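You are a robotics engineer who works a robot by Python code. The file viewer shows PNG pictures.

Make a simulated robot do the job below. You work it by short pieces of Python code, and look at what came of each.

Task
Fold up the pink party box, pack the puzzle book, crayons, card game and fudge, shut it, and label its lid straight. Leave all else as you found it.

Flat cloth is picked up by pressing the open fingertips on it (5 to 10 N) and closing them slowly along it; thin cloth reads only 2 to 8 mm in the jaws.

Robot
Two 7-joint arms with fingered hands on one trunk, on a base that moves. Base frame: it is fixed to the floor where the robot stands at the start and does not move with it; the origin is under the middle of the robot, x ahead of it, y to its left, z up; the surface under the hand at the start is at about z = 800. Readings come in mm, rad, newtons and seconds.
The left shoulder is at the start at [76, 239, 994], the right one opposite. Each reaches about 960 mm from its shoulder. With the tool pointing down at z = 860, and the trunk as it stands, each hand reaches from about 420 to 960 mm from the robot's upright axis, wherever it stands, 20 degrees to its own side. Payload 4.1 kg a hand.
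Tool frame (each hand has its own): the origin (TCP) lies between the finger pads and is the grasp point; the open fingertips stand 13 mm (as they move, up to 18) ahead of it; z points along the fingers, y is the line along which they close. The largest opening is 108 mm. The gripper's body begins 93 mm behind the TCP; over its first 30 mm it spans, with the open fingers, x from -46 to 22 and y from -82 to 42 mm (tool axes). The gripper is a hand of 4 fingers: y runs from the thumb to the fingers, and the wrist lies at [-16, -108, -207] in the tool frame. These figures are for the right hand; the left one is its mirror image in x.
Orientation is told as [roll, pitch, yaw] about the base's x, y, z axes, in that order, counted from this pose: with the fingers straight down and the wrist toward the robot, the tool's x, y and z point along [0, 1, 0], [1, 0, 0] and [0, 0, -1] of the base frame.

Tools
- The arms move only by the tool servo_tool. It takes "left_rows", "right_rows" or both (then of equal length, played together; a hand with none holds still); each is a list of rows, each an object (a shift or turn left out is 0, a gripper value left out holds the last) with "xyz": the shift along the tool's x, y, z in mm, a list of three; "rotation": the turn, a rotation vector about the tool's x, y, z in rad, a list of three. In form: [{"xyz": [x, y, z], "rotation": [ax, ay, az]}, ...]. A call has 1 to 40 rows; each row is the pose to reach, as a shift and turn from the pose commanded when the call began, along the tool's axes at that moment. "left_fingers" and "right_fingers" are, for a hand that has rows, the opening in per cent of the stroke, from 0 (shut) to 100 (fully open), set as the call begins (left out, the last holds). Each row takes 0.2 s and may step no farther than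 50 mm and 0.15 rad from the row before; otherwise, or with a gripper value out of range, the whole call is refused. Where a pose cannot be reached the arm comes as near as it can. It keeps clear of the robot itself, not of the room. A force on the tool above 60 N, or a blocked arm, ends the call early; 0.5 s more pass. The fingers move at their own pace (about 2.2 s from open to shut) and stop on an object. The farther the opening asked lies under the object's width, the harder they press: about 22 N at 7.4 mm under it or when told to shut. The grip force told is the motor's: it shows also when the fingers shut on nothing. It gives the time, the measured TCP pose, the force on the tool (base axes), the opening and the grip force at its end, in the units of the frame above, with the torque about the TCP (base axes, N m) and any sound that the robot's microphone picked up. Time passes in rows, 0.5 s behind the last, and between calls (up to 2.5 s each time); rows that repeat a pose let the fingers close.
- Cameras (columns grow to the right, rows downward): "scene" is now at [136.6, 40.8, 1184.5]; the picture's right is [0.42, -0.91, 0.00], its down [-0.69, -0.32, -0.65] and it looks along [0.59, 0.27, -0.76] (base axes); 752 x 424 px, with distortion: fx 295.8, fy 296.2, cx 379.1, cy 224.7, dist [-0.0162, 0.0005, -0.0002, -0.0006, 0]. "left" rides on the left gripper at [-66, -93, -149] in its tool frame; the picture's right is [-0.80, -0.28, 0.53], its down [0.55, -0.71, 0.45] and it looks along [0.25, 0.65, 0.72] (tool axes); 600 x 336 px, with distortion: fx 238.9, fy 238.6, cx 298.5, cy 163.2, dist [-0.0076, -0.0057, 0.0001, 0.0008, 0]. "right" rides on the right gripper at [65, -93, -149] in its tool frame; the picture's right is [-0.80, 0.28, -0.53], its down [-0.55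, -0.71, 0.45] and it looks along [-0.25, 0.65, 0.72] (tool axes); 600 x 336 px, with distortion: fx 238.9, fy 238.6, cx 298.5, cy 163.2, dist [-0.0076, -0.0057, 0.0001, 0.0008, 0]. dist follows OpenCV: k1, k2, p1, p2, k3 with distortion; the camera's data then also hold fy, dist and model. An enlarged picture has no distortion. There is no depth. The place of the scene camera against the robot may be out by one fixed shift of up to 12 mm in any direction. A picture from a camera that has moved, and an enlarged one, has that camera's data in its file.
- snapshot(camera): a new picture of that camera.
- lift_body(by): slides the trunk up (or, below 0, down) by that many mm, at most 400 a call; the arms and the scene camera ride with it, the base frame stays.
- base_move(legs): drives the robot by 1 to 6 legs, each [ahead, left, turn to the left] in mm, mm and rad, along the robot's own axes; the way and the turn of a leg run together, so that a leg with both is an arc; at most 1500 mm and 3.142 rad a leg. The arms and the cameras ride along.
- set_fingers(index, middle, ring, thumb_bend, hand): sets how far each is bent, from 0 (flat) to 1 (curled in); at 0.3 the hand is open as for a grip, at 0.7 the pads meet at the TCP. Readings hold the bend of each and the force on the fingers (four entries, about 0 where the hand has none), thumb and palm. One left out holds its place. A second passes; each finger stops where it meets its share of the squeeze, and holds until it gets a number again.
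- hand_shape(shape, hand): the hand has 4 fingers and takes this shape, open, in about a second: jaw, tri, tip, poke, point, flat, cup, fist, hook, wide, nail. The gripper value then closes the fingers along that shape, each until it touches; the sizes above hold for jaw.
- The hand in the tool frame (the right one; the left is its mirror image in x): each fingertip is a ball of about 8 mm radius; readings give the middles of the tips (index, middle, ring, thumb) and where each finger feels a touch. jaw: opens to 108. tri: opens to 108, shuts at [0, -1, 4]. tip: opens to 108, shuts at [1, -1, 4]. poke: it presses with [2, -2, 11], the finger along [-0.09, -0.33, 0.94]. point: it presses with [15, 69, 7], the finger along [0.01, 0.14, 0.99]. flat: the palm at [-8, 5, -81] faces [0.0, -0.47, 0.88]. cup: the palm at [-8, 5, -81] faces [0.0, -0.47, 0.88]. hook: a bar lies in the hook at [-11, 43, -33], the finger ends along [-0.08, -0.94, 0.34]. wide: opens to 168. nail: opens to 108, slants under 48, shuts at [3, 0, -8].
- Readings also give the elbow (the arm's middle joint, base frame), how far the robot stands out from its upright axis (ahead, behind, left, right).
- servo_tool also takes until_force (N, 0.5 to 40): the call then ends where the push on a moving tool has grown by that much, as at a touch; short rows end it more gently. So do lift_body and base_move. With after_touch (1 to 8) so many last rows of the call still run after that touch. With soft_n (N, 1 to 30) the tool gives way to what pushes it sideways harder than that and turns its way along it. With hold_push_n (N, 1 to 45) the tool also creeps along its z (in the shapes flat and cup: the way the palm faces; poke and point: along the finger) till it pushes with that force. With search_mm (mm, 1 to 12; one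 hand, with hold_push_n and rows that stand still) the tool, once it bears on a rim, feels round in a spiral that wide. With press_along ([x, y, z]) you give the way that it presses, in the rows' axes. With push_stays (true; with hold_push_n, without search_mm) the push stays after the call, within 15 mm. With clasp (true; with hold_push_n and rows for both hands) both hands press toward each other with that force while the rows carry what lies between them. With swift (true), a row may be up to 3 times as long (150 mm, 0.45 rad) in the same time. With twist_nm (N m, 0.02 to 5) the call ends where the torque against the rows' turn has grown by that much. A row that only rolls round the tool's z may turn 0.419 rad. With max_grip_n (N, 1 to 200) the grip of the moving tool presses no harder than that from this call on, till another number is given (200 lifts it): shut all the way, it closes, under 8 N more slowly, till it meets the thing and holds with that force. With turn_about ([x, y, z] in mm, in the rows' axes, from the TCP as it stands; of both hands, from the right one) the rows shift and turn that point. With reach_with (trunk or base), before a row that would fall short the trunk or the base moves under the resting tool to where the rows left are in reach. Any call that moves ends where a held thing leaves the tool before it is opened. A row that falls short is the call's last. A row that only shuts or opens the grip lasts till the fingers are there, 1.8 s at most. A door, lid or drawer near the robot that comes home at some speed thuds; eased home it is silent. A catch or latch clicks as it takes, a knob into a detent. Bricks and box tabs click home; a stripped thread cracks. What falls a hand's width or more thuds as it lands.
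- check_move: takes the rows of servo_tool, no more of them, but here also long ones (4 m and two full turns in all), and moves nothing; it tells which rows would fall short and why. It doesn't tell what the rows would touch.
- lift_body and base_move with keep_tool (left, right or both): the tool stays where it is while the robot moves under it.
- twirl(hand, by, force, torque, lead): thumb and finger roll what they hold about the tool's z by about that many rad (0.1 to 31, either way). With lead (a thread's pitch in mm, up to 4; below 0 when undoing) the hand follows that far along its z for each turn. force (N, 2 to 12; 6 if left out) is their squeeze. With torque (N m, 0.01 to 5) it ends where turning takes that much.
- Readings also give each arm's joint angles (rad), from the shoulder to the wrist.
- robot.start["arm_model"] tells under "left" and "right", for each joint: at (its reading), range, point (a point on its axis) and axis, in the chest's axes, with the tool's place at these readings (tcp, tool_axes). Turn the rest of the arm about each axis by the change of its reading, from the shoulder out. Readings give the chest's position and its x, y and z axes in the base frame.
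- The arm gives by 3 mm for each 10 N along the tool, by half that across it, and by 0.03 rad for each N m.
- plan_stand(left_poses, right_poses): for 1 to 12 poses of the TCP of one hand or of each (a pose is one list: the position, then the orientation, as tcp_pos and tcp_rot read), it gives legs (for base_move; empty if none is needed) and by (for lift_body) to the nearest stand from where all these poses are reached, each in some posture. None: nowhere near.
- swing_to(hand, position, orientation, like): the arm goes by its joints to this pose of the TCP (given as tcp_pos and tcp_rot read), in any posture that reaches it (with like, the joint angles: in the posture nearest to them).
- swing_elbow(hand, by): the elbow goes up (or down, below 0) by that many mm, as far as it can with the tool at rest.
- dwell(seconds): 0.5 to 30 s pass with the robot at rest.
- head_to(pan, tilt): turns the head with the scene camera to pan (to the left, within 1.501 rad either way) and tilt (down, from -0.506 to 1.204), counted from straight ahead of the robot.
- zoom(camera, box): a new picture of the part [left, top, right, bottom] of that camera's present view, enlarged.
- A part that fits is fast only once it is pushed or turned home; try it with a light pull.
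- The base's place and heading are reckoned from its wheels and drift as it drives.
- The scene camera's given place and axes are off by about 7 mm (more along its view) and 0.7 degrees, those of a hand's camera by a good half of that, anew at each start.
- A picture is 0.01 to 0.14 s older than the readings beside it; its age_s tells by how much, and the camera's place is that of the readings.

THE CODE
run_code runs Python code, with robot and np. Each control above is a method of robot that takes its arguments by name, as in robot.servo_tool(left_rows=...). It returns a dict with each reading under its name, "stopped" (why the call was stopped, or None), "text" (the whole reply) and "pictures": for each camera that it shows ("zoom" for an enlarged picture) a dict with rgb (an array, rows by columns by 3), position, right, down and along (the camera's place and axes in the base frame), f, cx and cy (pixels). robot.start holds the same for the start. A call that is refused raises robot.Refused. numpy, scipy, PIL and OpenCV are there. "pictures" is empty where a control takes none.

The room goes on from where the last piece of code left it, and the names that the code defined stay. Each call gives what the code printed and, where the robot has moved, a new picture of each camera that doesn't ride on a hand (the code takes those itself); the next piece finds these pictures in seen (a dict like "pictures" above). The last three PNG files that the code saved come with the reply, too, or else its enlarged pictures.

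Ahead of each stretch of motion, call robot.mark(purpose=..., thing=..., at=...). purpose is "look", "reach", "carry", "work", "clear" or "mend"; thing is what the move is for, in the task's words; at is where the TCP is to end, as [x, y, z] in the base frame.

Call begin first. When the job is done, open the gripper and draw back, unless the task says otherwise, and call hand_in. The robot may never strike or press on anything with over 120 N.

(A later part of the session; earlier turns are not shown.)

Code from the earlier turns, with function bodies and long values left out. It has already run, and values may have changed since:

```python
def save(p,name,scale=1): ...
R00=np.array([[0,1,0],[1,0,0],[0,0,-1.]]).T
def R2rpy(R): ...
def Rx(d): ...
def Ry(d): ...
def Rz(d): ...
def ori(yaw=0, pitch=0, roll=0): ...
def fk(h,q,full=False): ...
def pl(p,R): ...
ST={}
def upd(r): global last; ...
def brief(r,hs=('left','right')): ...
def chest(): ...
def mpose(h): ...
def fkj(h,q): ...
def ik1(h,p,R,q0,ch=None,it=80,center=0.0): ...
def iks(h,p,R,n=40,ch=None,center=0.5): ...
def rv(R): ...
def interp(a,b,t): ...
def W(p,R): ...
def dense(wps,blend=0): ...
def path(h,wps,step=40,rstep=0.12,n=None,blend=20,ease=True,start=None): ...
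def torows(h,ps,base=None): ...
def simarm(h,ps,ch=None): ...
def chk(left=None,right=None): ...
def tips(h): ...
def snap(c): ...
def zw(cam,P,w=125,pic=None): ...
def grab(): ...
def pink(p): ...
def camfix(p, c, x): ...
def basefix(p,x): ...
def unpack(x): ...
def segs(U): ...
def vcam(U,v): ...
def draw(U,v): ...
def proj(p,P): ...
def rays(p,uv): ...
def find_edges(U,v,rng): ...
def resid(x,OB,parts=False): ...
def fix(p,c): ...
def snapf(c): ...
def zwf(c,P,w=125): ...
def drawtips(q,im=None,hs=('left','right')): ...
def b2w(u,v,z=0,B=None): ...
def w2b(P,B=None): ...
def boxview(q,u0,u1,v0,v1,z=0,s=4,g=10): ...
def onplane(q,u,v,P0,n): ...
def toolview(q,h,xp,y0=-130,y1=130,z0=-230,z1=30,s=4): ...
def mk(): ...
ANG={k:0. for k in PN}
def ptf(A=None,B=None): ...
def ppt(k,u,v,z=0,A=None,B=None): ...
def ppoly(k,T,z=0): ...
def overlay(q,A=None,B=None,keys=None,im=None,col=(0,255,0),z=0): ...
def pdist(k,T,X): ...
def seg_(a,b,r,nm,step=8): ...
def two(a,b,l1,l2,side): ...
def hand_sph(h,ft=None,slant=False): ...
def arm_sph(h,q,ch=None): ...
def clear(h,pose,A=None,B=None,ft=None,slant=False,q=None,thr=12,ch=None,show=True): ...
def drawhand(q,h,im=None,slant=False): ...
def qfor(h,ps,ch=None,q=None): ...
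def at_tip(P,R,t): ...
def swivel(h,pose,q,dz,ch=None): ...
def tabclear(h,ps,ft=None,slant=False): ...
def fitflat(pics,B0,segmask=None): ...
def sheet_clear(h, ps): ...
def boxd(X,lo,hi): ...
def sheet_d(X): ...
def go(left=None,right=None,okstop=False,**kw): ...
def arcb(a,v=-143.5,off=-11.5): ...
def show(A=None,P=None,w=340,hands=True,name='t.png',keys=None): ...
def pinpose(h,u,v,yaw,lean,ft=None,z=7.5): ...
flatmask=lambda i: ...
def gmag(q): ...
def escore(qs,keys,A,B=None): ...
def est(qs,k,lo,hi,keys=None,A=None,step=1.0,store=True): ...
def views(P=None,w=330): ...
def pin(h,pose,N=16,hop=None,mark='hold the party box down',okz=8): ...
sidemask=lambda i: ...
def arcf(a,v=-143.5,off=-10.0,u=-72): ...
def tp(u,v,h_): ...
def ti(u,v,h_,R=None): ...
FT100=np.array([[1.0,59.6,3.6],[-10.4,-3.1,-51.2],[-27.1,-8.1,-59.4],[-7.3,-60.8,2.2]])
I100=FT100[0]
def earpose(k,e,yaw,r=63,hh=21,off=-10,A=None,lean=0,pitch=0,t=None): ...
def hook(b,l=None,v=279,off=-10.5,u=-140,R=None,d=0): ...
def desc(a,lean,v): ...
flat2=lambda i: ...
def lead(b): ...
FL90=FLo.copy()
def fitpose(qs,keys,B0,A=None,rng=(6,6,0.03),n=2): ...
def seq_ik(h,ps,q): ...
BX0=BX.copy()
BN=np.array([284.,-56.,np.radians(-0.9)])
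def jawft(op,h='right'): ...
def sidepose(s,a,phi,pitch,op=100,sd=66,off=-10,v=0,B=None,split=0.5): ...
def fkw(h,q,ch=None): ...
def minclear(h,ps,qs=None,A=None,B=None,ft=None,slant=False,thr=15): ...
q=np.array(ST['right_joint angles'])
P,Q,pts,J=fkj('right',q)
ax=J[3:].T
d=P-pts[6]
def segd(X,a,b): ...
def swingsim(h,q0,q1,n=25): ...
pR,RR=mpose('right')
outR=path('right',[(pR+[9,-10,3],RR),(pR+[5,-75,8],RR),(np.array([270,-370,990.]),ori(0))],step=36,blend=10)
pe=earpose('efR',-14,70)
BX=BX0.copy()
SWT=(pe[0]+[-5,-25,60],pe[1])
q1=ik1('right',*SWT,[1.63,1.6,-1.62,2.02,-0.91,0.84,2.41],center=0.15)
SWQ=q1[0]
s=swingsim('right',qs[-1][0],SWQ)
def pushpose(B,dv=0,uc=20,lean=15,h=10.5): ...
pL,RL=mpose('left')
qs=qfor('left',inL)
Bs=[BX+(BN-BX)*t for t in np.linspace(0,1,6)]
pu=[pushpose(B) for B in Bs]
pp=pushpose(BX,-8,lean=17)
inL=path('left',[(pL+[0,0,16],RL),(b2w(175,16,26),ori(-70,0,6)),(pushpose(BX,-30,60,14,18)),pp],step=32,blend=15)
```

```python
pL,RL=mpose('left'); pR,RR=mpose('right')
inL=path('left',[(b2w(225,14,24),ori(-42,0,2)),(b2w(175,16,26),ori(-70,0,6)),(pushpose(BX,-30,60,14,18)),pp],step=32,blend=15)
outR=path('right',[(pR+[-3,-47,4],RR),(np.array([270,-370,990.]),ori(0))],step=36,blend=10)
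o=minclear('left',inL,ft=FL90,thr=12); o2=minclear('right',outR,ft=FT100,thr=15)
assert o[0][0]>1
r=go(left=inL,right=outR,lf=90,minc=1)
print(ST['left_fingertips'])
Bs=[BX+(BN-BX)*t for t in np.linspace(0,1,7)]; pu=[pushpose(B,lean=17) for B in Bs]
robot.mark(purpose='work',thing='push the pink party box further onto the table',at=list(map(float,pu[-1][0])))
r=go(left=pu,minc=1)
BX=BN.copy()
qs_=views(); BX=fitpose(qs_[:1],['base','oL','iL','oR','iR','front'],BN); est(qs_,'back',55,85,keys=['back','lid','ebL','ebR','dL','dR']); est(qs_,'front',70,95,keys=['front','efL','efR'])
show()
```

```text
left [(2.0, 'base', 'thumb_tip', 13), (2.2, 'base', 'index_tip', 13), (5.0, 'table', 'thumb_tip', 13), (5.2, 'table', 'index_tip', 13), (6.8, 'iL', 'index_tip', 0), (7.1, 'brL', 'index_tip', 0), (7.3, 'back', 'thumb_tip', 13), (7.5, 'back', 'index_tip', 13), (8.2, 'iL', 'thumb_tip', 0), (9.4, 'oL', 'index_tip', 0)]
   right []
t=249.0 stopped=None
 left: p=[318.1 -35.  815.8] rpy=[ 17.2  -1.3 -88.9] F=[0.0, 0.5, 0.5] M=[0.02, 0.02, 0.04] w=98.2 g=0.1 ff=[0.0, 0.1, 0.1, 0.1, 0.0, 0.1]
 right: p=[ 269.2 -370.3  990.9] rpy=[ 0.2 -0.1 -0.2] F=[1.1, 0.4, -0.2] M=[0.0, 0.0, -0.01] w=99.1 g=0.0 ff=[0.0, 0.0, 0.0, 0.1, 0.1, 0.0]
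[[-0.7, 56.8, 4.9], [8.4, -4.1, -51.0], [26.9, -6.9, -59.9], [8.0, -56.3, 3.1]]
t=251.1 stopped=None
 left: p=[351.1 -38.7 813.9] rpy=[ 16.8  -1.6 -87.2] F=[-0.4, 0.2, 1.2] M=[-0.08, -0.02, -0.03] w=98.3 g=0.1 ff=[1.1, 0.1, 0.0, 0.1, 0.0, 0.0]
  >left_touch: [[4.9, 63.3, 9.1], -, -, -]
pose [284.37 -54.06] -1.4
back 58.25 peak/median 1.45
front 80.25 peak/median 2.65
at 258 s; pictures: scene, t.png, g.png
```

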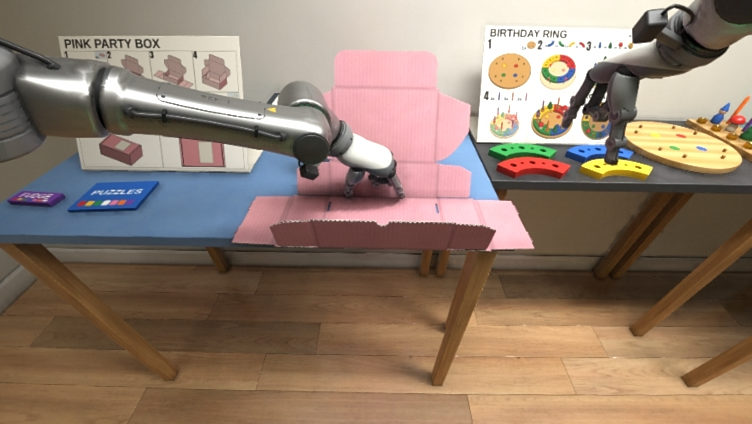

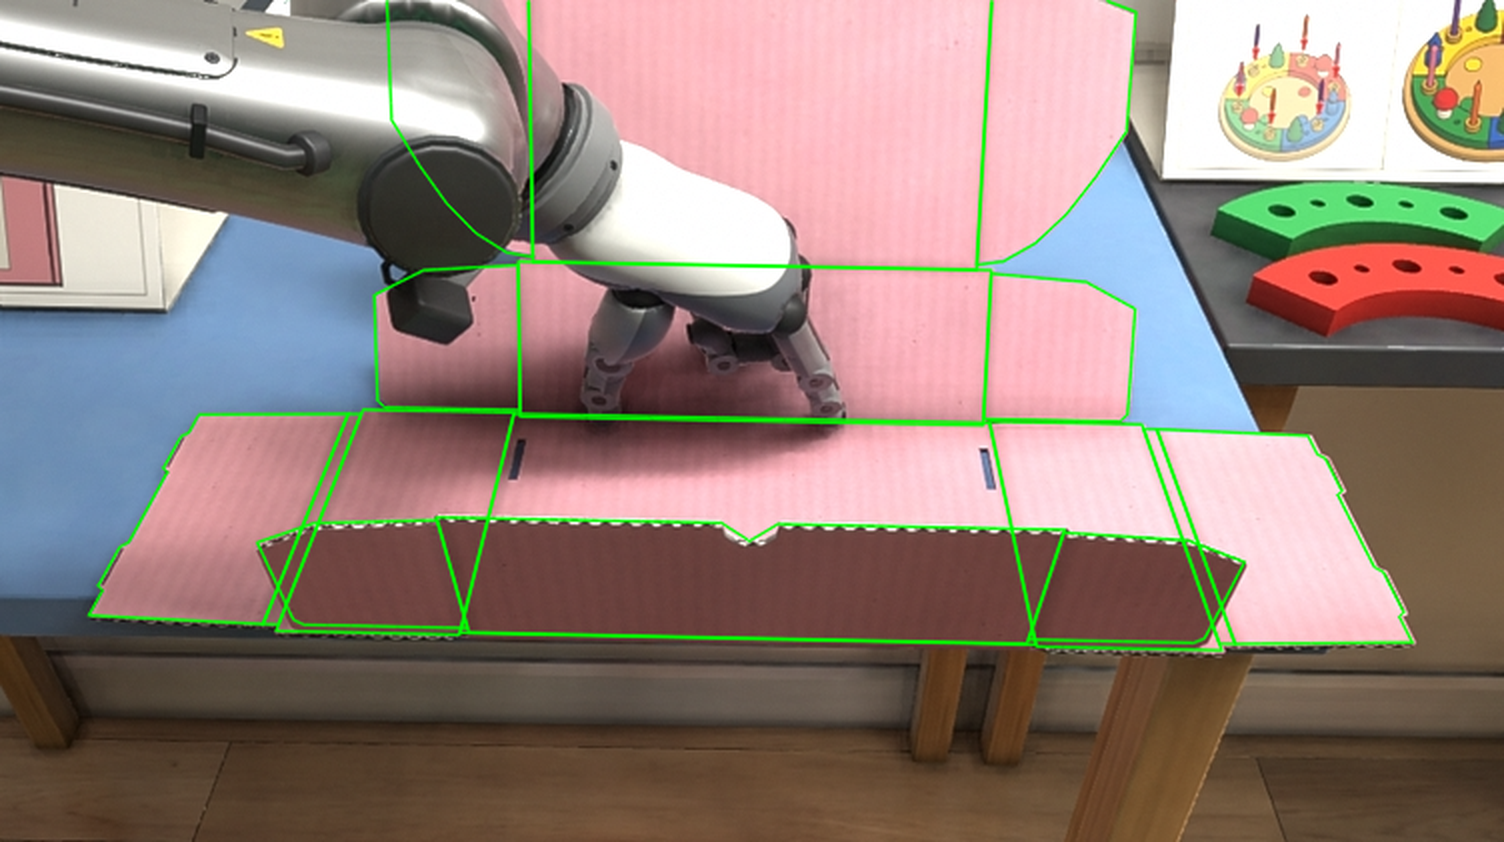

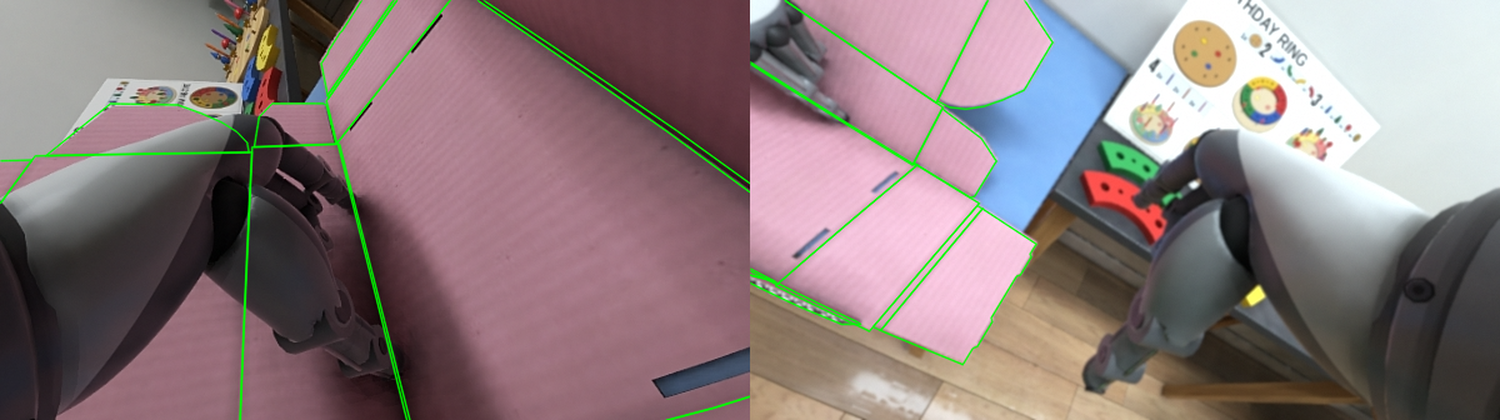

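```python
pz=pinpose('left',28,6,-86,0)
p,R=mpose('left'); ps=path('left',[(p+[-6,0,5],R),(pz[0]+[0,0,7],pz[1])],step=20,blend=4)
o=minclear('left',ps,[k[0] for k in qfor('left',ps)],thr=14)
robot.mark(purpose='reach',thing='hold the pink party box down',at=list(map(float,pz[0])))
go(left=ps,quiet=True,minc=-2)
go(left=path('left',[(pz[0]+[0,0,-8],pz[1])],step=4,ease=False,blend=0),until_force=4,quiet=True)
p,R=mpose('left'); robot.mark(purpose='work',thing='hold the pink party box down',at=list(map(float,p)))
go(left=[(p,R)]*4,hold_push_n=17,push_stays=True,press_along=[float(v) for v in R.T@[0,0,-1.]])
print([w2b(t).round(1) for t in tips('left')])
qs_=views(); BX=fitpose(qs_[:1],['base','oL','iL','oR','iR','front'],BX,n=1); est(qs_,'back',50,80,keys=['back','lid','ebL','ebR','dL','dR']); est(qs_,'front',70,95,keys=['front','efL','efR'])
pe=earpose('efR',-14,70); SWT=(pe[0]+[-5,-20,45],pe[1]); SWQ=ik1('right',*SWT,SWQ,center=0.15)[0]
s=swingsim('right',np.array(ST['right_joint angles']),SWQ); print(s[0],s[1]); o=minclear('right',s[2],s[3],thr=60)
assert o[0][0]>15
robot.mark(purpose='reach',thing='pink party box: right front ear',at=list(map(float,SWT[0])))
r=upd(robot.swing_to(hand='right',position=[float(v) for v in SWT[0]],orientation=[float(v) for v in R2rpy(SWT[1])],like=[float(v) for v in SWQ])); brief(r); print(ST['right_joint angles'],ST['right_elbow'],ST['right_fingertips'])
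show()
```

```text
left [(3.9, 'base', 'index_tip', 0), (4.8, 'base', 'thumb_tip', 0), (6.9, 'table', 'index_tip', 0), (7.8, 'table', 'thumb_tip', 0), (10.6, 'back', 'index_tip', 0), (11.5, 'back', 'thumb_tip', 0)]
t=262.9 stopped=None
 left: p=[288.7 -27.8 814.1] rpy=[  0.3  -0.3 -85.8] F=[-1.3, 1.3, 17.8] M=[-0.13, 0.03, 0.07] w=96.5 g=0.1 ff=[9.7, 0.1, 0.0, 0.0, 7.6, 0.0]
  >left_mean force: [-0.79, 1.16, 11.96]
  >left_touch: [[-3.6, 61.4, 9.7], -, -, [4.0, -64.4, 9.0]]
  >right_mean force: [0.16, -0.12, 0.17]
[array([-29.5,   8.3,   6.7]), array([31.5, 11.4, 61.6]), array([36.1, 29.5, 70.6]), array([84.1,  5.2,  8.5])]
pose [286.16 -54.01] -1.43
back 59.0 peak/median 1.17
front 79.25 peak/median 1.97
56.47945240437308 0.0
   right [(12.4, 'efR', 'index_tip', 24), (19.5, 'efR', 'index', 24), (52.4, 'efR', 'middle', 24), (53.9, 'iR', 'index_tip', 19), (57.1, 'brR', 'index_tip', 21), (57.1, 'oR', 'index_tip', 21), (59.3, 'efR', 'ring', 24)]
Traceback (most recent call last):
  File "code84", line 14, in <module>
    assert o[0][0]>15
           ^^^^^^^^^^
AssertionError
at 265 s; pictures: scene, 447_zoom.png
```

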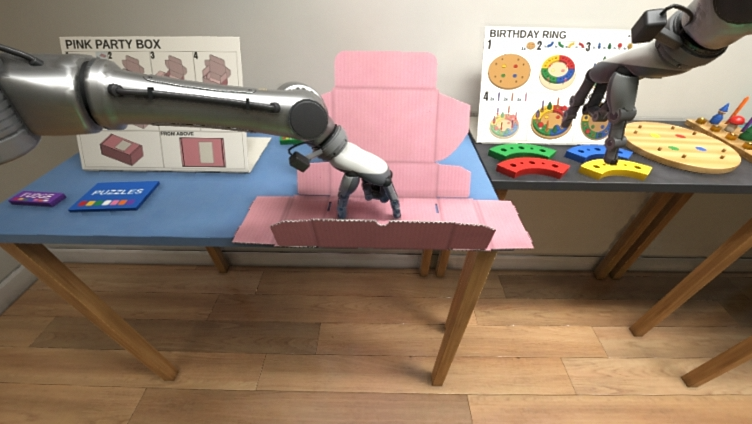

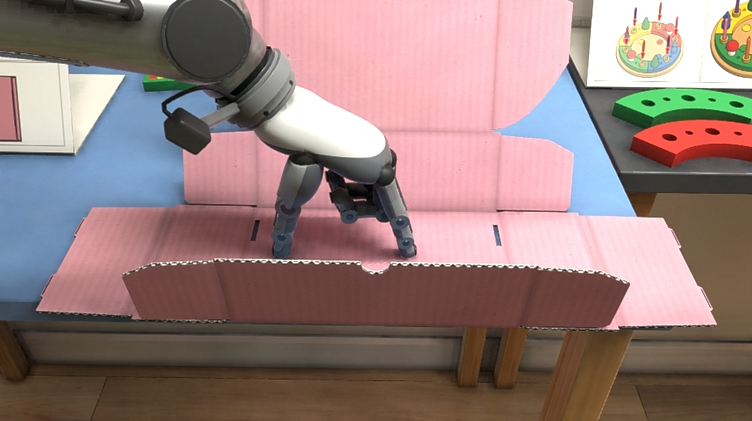

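```python
SWT=(pe[0]+[-20,-15,45],pe[1]); SWQ=ik1('right',*SWT,SWQ,center=0.15)[0]
s=swingsim('right',np.array(ST['right_joint angles']),SWQ); print(s[0],s[1]); o=minclear('right',s[2],s[3],thr=60)
assert o[0][0]>15
robot.mark(purpose='reach',thing='pink party box: right front ear',at=list(map(float,SWT[0])))
r=upd(robot.swing_to(hand='right',position=[float(v) for v in SWT[0]],orientation=[float(v) for v in R2rpy(SWT[1])],like=[float(v) for v in SWQ])); brief(r); print(ST['right_joint angles'],ST['right_elbow'],ST['right_fingertips'],chest()[0])
qs_=views(); BX=fitpose(qs_,['base','oL','iL','oR','iR'],BX,n=1); est(qs_,'front',72,90,keys=['front','efL','efR']); est(qs_,'back',50,70,keys=['back','lid','ebL','ebR','dL','dR'])
show()
```

```text
55.97270607344889 0.0
   right [(23.4, 'efR', 'index_tip', 22), (30.5, 'efR', 'index', 24), (55.6, 'iR', 'index_tip', 18), (56.5, 'efR', 'middle', 24), (59.0, 'efR', 'ring', 24)]
t=271.0 stopped=None
 left: p=[288.9 -28.2 814.4] rpy=[  0.2   0.  -86. ] F=[-0.7, -0.1, 16.5] M=[0.0, 0.0, 0.0] w=97.3 g=1.0 ff=[8.5, 0.1, 0.0, 0.1, 8.1, 0.0]
 right: p=[ 136.9 -298.3  865.8] rpy=[ 0.2 -0.1 70.1] F=[-0.5, -0.5, 0.3] M=[0.0, 0.03, 0.01] w=99.1 g=0.1 ff=[0.0, 0.1, 0.0, 0.1, 0.1, 0.1]
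  >left_touch: [[-2.6, 61.3, 9.9], -, -, [2.9, -61.8, 9.8]]
[1.473, 1.669, -1.484, 2.087, -0.944, 0.845, 2.416] [-121.7, -638.5, 1103.8] [[0.4, 60.5, 2.3], [-9.5, -4.0, -51.4], [-27.1, -8.1, -59.4], [-7.1, -61.2, 1.9]] [-317.8  -48.9  985.3]
pose [286.21 -53.93] -1.43
front 79.75 peak/median 1.82
back 59.0 peak/median 1.19
at 278 s; pictures: scene, t.png, g.png
```

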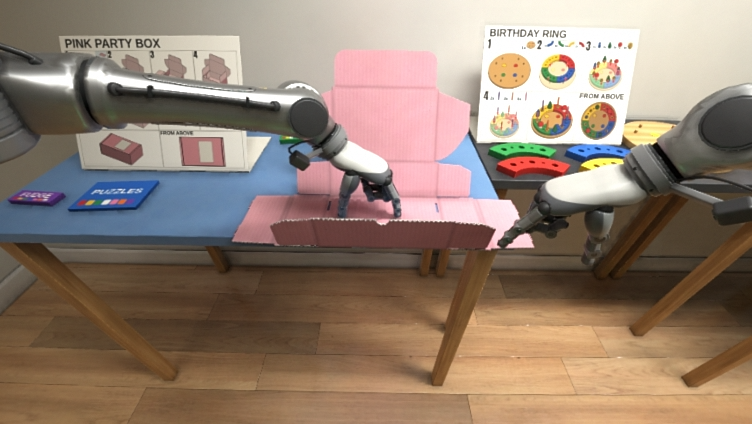

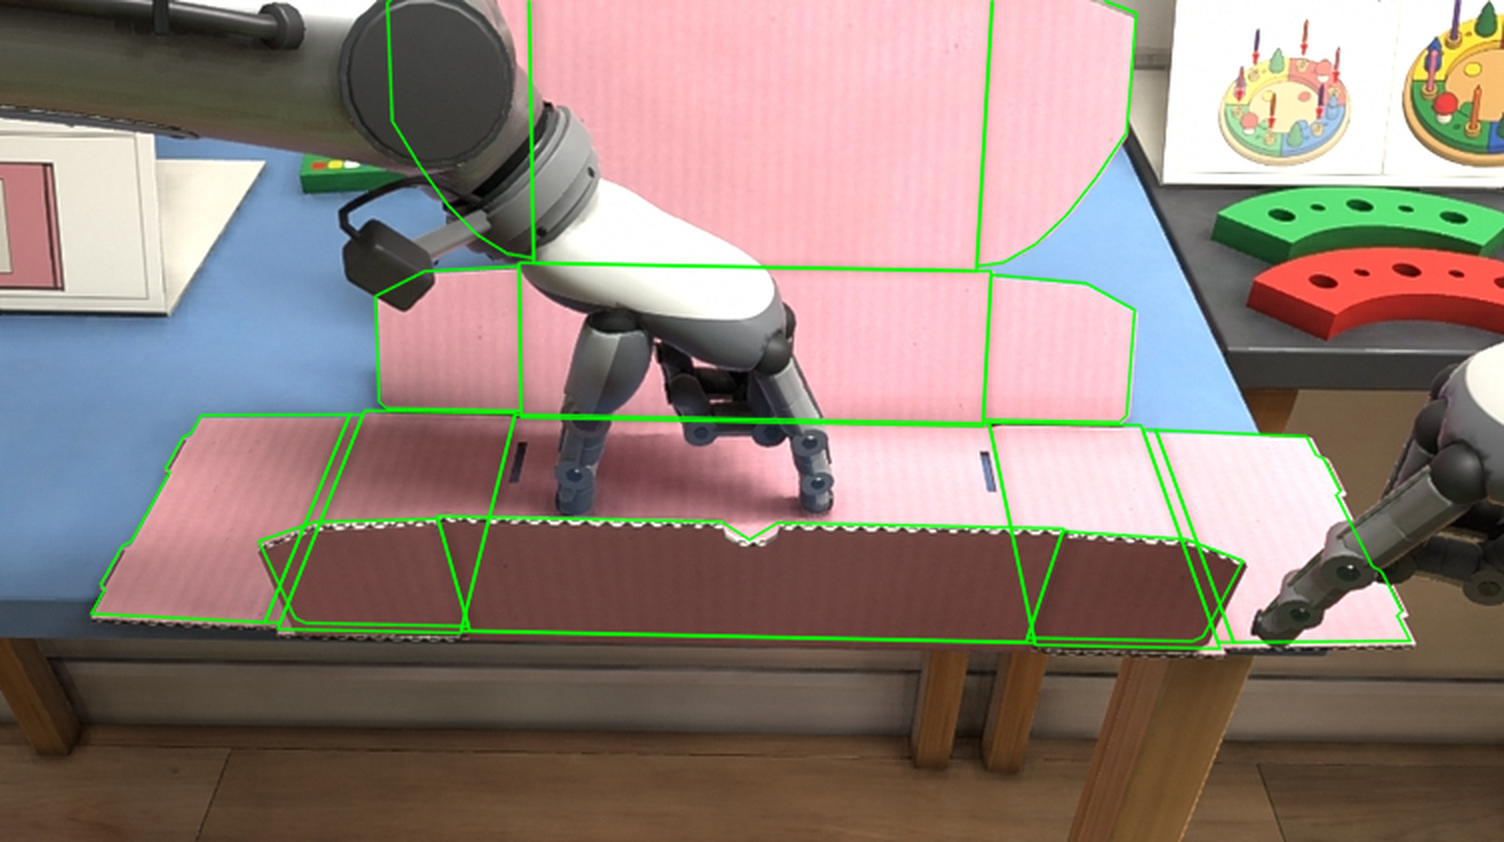

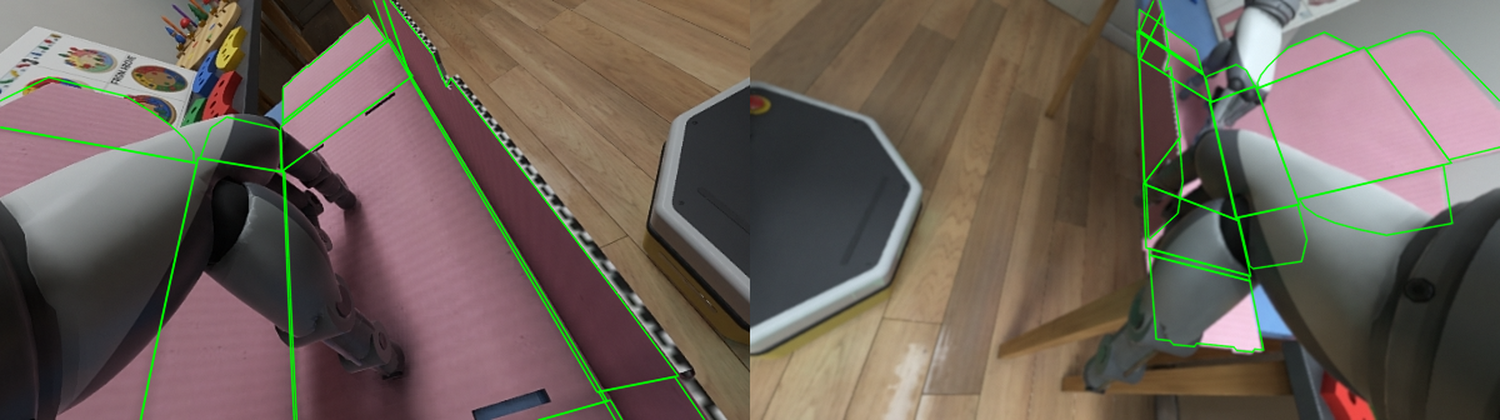

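```python
def ear_arc(k,es,yaws,leans,r=63,hh=21,A=None,pitch=None):
    return [earpose(k,e,y,r=r,hh=hh,lean=l,A=A,pitch=0 if pitch is None else pitch[i]) for i,(e,y,l) in enumerate(zip(es,yaws,leans))]
es=np.linspace(-10,140,16)
for yw,ln in [((70,70),(-12,0)),((60,75),(-12,-5))]:
    ps=ear_arc('efR',es,np.linspace(*yw,16),np.interp(es,[0,110],ln))
    print(yw,ln)
    for e,p in list(zip(es,ps))[::3]:
        print(round(e),w2b(p[0]+p[1]@I100).round(),end=' '); clear('right',p,A={'efR':max(e,0)},thr=10)
    qs=qfor('right',ps); print(min(k[3] for k in qs),qs[-1][0])
def handhand(pl,pr,ftl=None,ftr=None,ql=None,qr=None):
    L=[(pl[0]+pl[1]@a,r,n) for a,r,n in hand_sph('left',ftl)]+(arm_sph('left',ql) if ql is not None else []); R_=[(pr[0]+pr[1]@a,r,n) for a,r,n in hand_sph('right',ftr)]+(arm_sph('right',qr) if qr is not None else [])
    A=np.array([s[0] for s in L]); B=np.array([s[0] for s in R_]); D=np.linalg.norm(A[:,None]-B[None],axis=2)-np.array([s[1] for s in L])[:,None]-np.array([s[1] for s in R_])[None]
    i,j=np.unravel_index(D.argmin(),D.shape); return round(float(D.min()),1),L[i][2],R_[j][2]
print(handhand(mpose('left'),ps[-1]))
```

```text
(70, 70) (-12, 0)
-10 [-178. -101.   15.]     []
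20 [-180.  -68.   21.]     [(-1.4, 'efR', 'index'), (-0.9, 'efR', 'index_tip')]
50 [-165.  -39.   27.]     [(-3.4, 'efR', 'index'), (-2.7, 'efR', 'index_tip')]
80 [-138.  -21.   30.]     [(-3.7, 'efR', 'index'), (-3.0, 'efR', 'index_tip')]
110 [-105.  -19.   30.]     [(-2.1, 'efR', 'index'), (-1.4, 'efR', 'index_tip')]
140 [-75. -33.  28.]     [(-0.2, 'efR', 'index'), (0.5, 'efR', 'index_tip')]
0.3394427526356898 [ 1.55  1.23 -1.54  1.82 -1.08  0.77  2.63]
(60, 75) (-12, -5)
-10 [-178. -101.   15.]     []
20 [-180.  -68.   21.]     [(-1.8, 'efR', 'index'), (-1.1, 'efR', 'index_tip')]
50 [-165.  -39.   27.]     [(-3.5, 'efR', 'index'), (-2.8, 'efR', 'index_tip')]
80 [-138.  -21.   30.]     [(-3.9, 'efR', 'index'), (-3.2, 'efR', 'index_tip')]
110 [-105.  -19.   30.]     [(-3.0, 'efR', 'index'), (-2.3, 'efR', 'index_tip')]
140 [-75. -33.  28.]     [(-1.7, 'efR', 'index'), (-1.0, 'efR', 'index_tip')]
0.0 [ 1.59  1.24 -1.59  1.83 -1.08  0.73  2.52]
(40.5, 'index', 'index_tip')
at 278 s; pictures: none, as the robot has not moved
```

```python
es=np.array([-12,0,15,30,45,60,75,90,103,115,126,134,139.])
def efpose(k,e):
    s=1 if k[-1]=='R' else -1
    return earpose(k,e,s*70,r=62,hh=np.interp(e,[0,60],[22,17]),lean=s*np.interp(e,[0,60,120],[-14,-8,3]),pitch=np.interp(e,[20,80],[0,-6]))
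ps=[efpose('efR',e) for e in es]
for e,p in list(zip(es,ps))[::2]:
    print(round(e),w2b(p[0]+p[1]@I100).round(),end=' '); clear('right',p,A={'efR':max(e,0)},thr=10)
app=path('right',[(ps[0][0]+[-6,0,6],ps[0][1]),ps[0]],step=25,blend=5,ease=False)
back=[efpose('efR',e) for e in (139,130,115,98,82,66,54)]
rows=app+ps[1:]+back; qs=qfor('right',rows); print(len(rows),min(k[3] for k in qs),tabclear('right',rows))
assert minclear('right',app,thr=10)==[] or minclear('right',app,thr=10)[0][0]>2
robot.mark(purpose='work',thing='fold the right front ear of the pink party box in',at=list(map(float,ps[-1][0])))
r=go(right=app+ps[1:])
q1=views(); est(q1,'efR',110,150,store=False)
r=go(right=back[1:])
qs_=views(); est(qs_,'front',60,95,keys=['front','efL']); est(qs_,'efR',40,100)
save(overlay(q1[2],{'efR':139},z=1.5),'a.png',1.5); show()
```

```text
-12 [-176. -103.   16.]     []
15 [-180.  -74.   20.]     [(-0.8, 'efR', 'index_tip'), (-0.4, 'efR', 'index')]
45 [-168.  -44.   23.]     [(-2.2, 'efR', 'index'), (-1.5, 'efR', 'index_tip')]
75 [-143.  -23.   25.]     [(-2.1, 'efR', 'index'), (-1.4, 'efR', 'index_tip'), (7.8, 'iR', 'thumb_tip')]
103 [-113.  -18.   26.]     [(-0.9, 'efR', 'index'), (-0.2, 'efR', 'index_tip'), (7.0, 'iR', 'thumb_tip'), (10.0, 'table', 'thumb_tip')]
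126 [-89. -25.  25.]     [(0.4, 'efR', 'index_tip'), (0.8, 'efR', 'index'), (5.3, 'iR', 'thumb_tip'), (5.4, 'brR', 'thumb_tip'), (7.2, 'oR', 'thumb_tip'), (8.4, 'table', 'thumb_tip')]
139 [-77. -32.  24.]     [(0.7, 'efR', 'index_tip'), (1.4, 'efR', 'index'), (3.9, 'oR', 'thumb_tip'), (4.5, 'brR', 'thumb_tip'), (7.5, 'iR', 'thumb_tip'), (9.4, 'table', 'thumb_tip')]
22 0.312024416979539 8.349864623321412
   right []
t=281.7 stopped=None
 right: p=[ 231.9 -187.7  824.8] rpy=[ 2.8 -5.7 69.7] F=[0.6, -0.3, 0.2] M=[0.01, 0.0, -0.02] w=98.8 g=0.1 ff=[0.9, 0.0, 0.0, 0.1, 0.0, 0.0]
  >left_touch: [[-1.3, 48.2, 12.2], -, -, [2.8, -58.0, 12.0]]
  >right_touch: [[6.4, 55.4, 10.0], -, -, -]
efR 133.0 peak/median 1.91
t=286.2 stopped=None
 right: p=[ 227.6 -270.2  827.8] rpy=[-8.7 -3.8 70.2] F=[-0.3, 0.0, -0.3] M=[-0.01, -0.04, 0.01] w=101.3 g=0.0 ff=[0.0, 0.0, 0.0, 0.1, 0.0, 0.0]
  >left_touch: [[-0.3, 47.5, 12.2], -, -, [2.1, -54.1, 12.9]]
front 76.0 peak/median 2.47
efR 72.25 peak/median 2.0
at 292 s; pictures: scene, a.png, t.png, g.png
```

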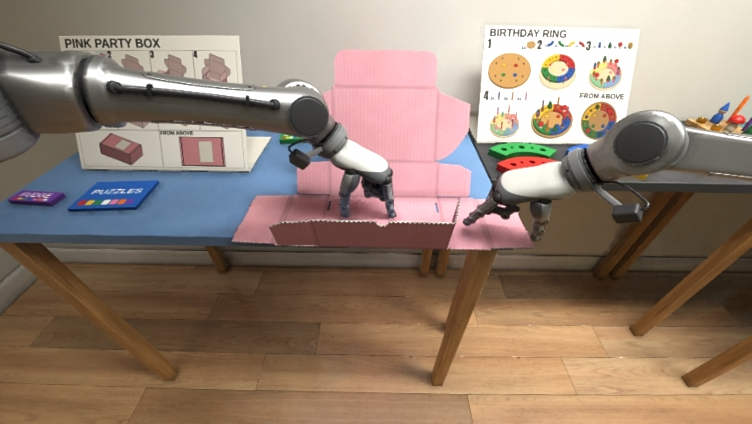

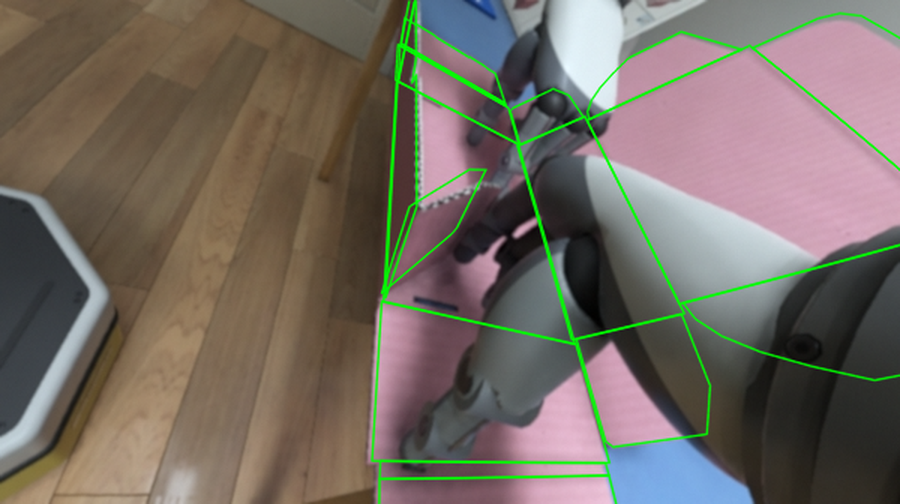

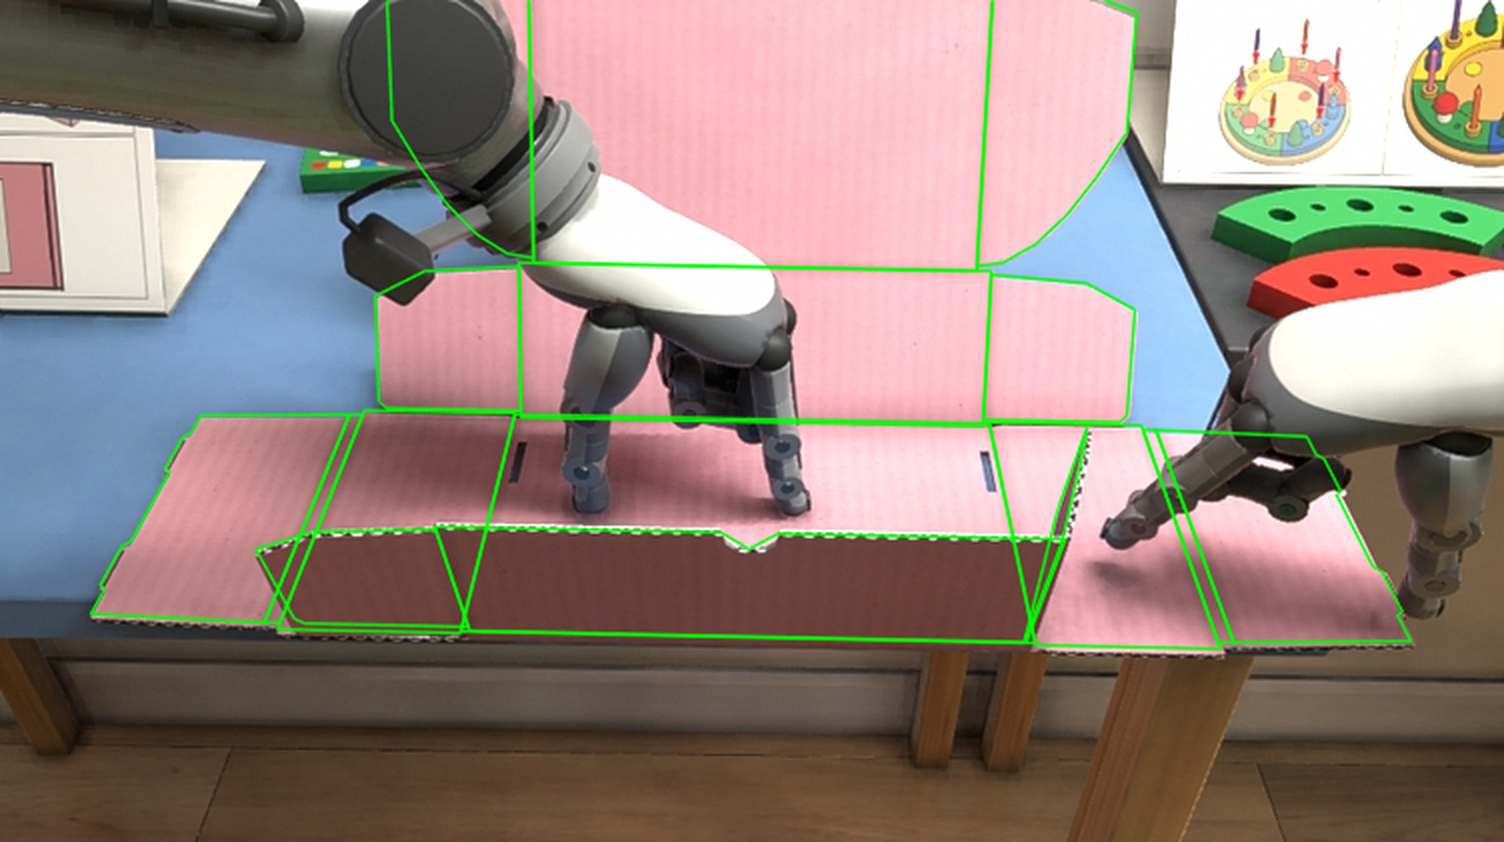

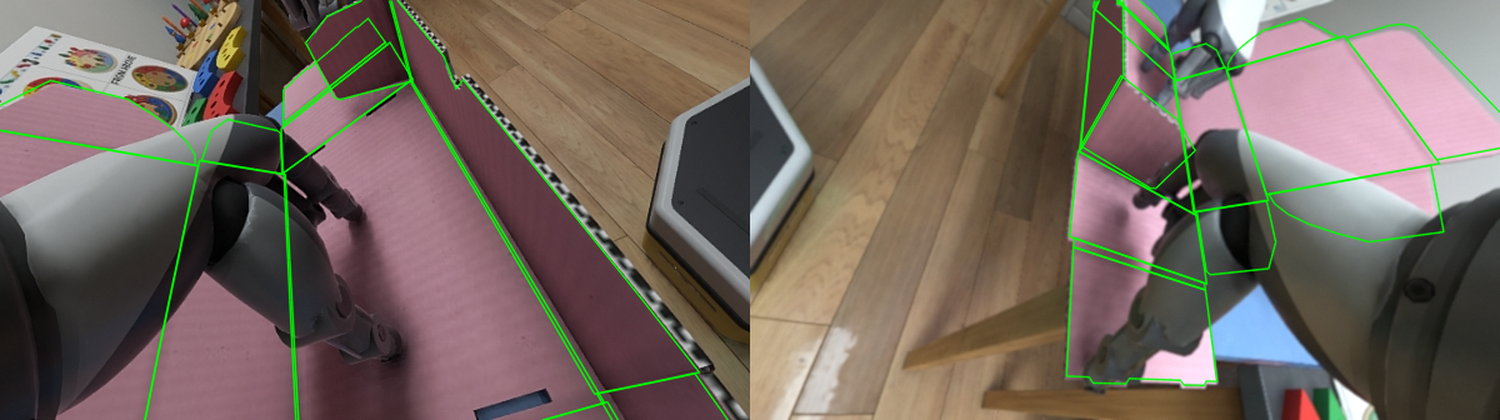

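```python
def ebpose(k,e,A=None,yaw=66):
    s=1 if k[-1]=='R' else -1; b=(A or ANG)['back']; tl=90-b
    return earpose(k,e,s*yaw,r=62,hh=np.interp(e,[-12,45],[22+tl*0.45,15]),lean=s*np.interp(e,[0,45,90,140],[tl*0.8+2,tl*0.5,0,-4]),pitch=np.interp(e,[20,80],[0,-6]),A=A)
es=np.array([-11,0,15,30,45,60,75,90,104,117,129,139,146.])
ps=[ebpose('ebR',e) for e in es]
for e,p in list(zip(es,ps)):
    print(round(e),w2b(p[0]+p[1]@I100).round(),end=' '); clear('right',p,A={'ebR':max(e,0)},thr=10)
p,R=mpose('right')
app=path('right',[at_tip(b2w(-196,10,24),ori(68,0,4),I100),at_tip(b2w(-208,85,21),ori(66,0,20),I100),at_tip(b2w(-206,118,19),ps[0][1],I100),ps[0]],step=30,blend=8)
qs=qfor('right',app+ps); print(len(app),min(k[3] for k in qs),max(k[1] for k in qs),tabclear('right',app+ps),qs[-1][0])
minclear('right',app,[k[0] for k in qs]); print(handhand(mpose('left'),ps[-1]))
print(max((p[0]+p[1]@FT100[3])[0] for p in app+ps))
```

```text
-11 [-176.  114.   18.]     [(3.2, 'ebR', 'index'), (7.9, 'ebR', 'index_tip')]
0 [-179.  102.   20.]     [(-8.5, 'ebR', 'index'), (-3.8, 'ebR', 'index_tip')]
15 [-180.   85.   24.]     [(-7.1, 'ebR', 'index'), (-3.4, 'ebR', 'index_tip')]
30 [-176.   68.   28.]     [(-4.6, 'ebR', 'index'), (-2.7, 'ebR', 'index_tip')]
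45 [-168.   53.   30.]     [(-2.5, 'ebR', 'index'), (-1.5, 'ebR', 'index_tip')]
60 [-157.   43.   36.]     [(-0.8, 'ebR', 'index'), (-0.1, 'ebR', 'index_tip')]
75 [-143.   35.   41.]     [(-0.5, 'ebR', 'index_tip'), (1.2, 'ebR', 'index')]
90 [-127.   31.   43.]     [(-0.8, 'ebR', 'index_tip'), (3.4, 'ebR', 'index')]
104 [-112.   31.   44.]     [(-1.0, 'ebR', 'index_tip'), (5.8, 'ebR', 'index')]
117 [-98.  33.  42.]     [(-1.1, 'ebR', 'index_tip'), (7.9, 'ebR', 'index')]
129 [-86.  38.  39.]     [(-1.2, 'ebR', 'index_tip'), (9.5, 'ebR', 'index')]
139 [-77.  43.  36.]     [(-1.2, 'ebR', 'index_tip')]
146 [-71.  48.  33.]     [(-1.2, 'ebR', 'index_tip')]
8 0.42967413943890254 0.0014444183418883952 11.967992455170997 [ 1.5   1.16 -1.51  1.65 -1.06  0.67  2.54]
   right [(3.2, 'ebR', 'index', 7), (7.9, 'ebR', 'index_tip', 7), (11.1, 'iR', 'thumb_tip', 7), (12.0, 'table', 'index_tip', 7), (13.0, 'iR', 'index_tip', 4), (13.1, 'brR', 'index_tip', 4), (14.0, 'oR', 'index_tip', 3)]
(50.9, 'index', 'index_tip')
356.0845084787913
at 292 s; pictures: none, as the robot has not moved
```

```python
es=np.array([-14,0,15,30,45,60,75,90,104,117,129,139,146.])
ps=[ebpose('ebR',e) for e in es]
app=path('right',[at_tip(b2w(-196,10,24),ori(68,0,4),I100),at_tip(b2w(-208,85,21),ori(66,0,20),I100),at_tip(b2w(-206,121,19),ps[0][1],I100),ps[0]],step=28,blend=8)
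robot.mark(purpose='reach',thing='pink party box: right back ear',at=list(map(float,ps[0][0])))
go(right=app,quiet=True)
robot.mark(purpose='work',thing='fold the right back ear of the pink party box in',at=list(map(float,ps[-1][0])))
r=go(right=ps[1:])
q1=views(); b1=est(q1,'back',45,90,keys=['back','lid','ebL','dL','dR'],store=False); e1=est(q1,'ebR',110,155,A={'back':b1},store=False)
back=[ebpose('ebR',e) for e in (135,118,100,84,68,54)]
r=go(right=back)
qs_=views(); est(qs_,'back',45,90,keys=['back','lid','ebL','dL','dR']); est(qs_,'ebR',40,100)
save(overlay(q1[0],{'ebR':e1,'back':b1},z=1.5),'a.png',1.5); show()
```

```text
t=298.3 stopped=None
 right: p=[ 308.8 -182.2  835.9] rpy=[-3.7 -5.9 66. ] F=[-0.1, -0.5, 1.8] M=[0.01, -0.01, 0.01] w=96.7 g=0.1 ff=[0.6, 0.1, 0.1, 0.0, 0.1, 0.1]
  >left_touch: [[-0.7, 46.9, 11.8], -, -, [0.9, -53.9, 12.1]]
  >right_touch: [[-5.6, 64.8, 9.1], -, -, -]
back 58.5 peak/median 1.27
ebR 141.75 peak/median 1.31
t=303.6 stopped=None
 right: p=[ 307.1 -270.   835.7] rpy=[11.7 -3.5 66.1] F=[-0.6, -0.6, -0.7] M=[-0.01, 0.01, -0.03] w=102.4 g=0.0 ff=[0.1, 0.0, 0.0, 0.0, 0.0, 0.0]
  >left_touch: [[-1.9, 46.1, 12.0], -, -, [2.8, -53.9, 11.9]]
back 57.75 peak/median 1.3
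ebR 79.75 peak/median 1.53
at 304 s; pictures: scene, a.png, t.png, g.png
```

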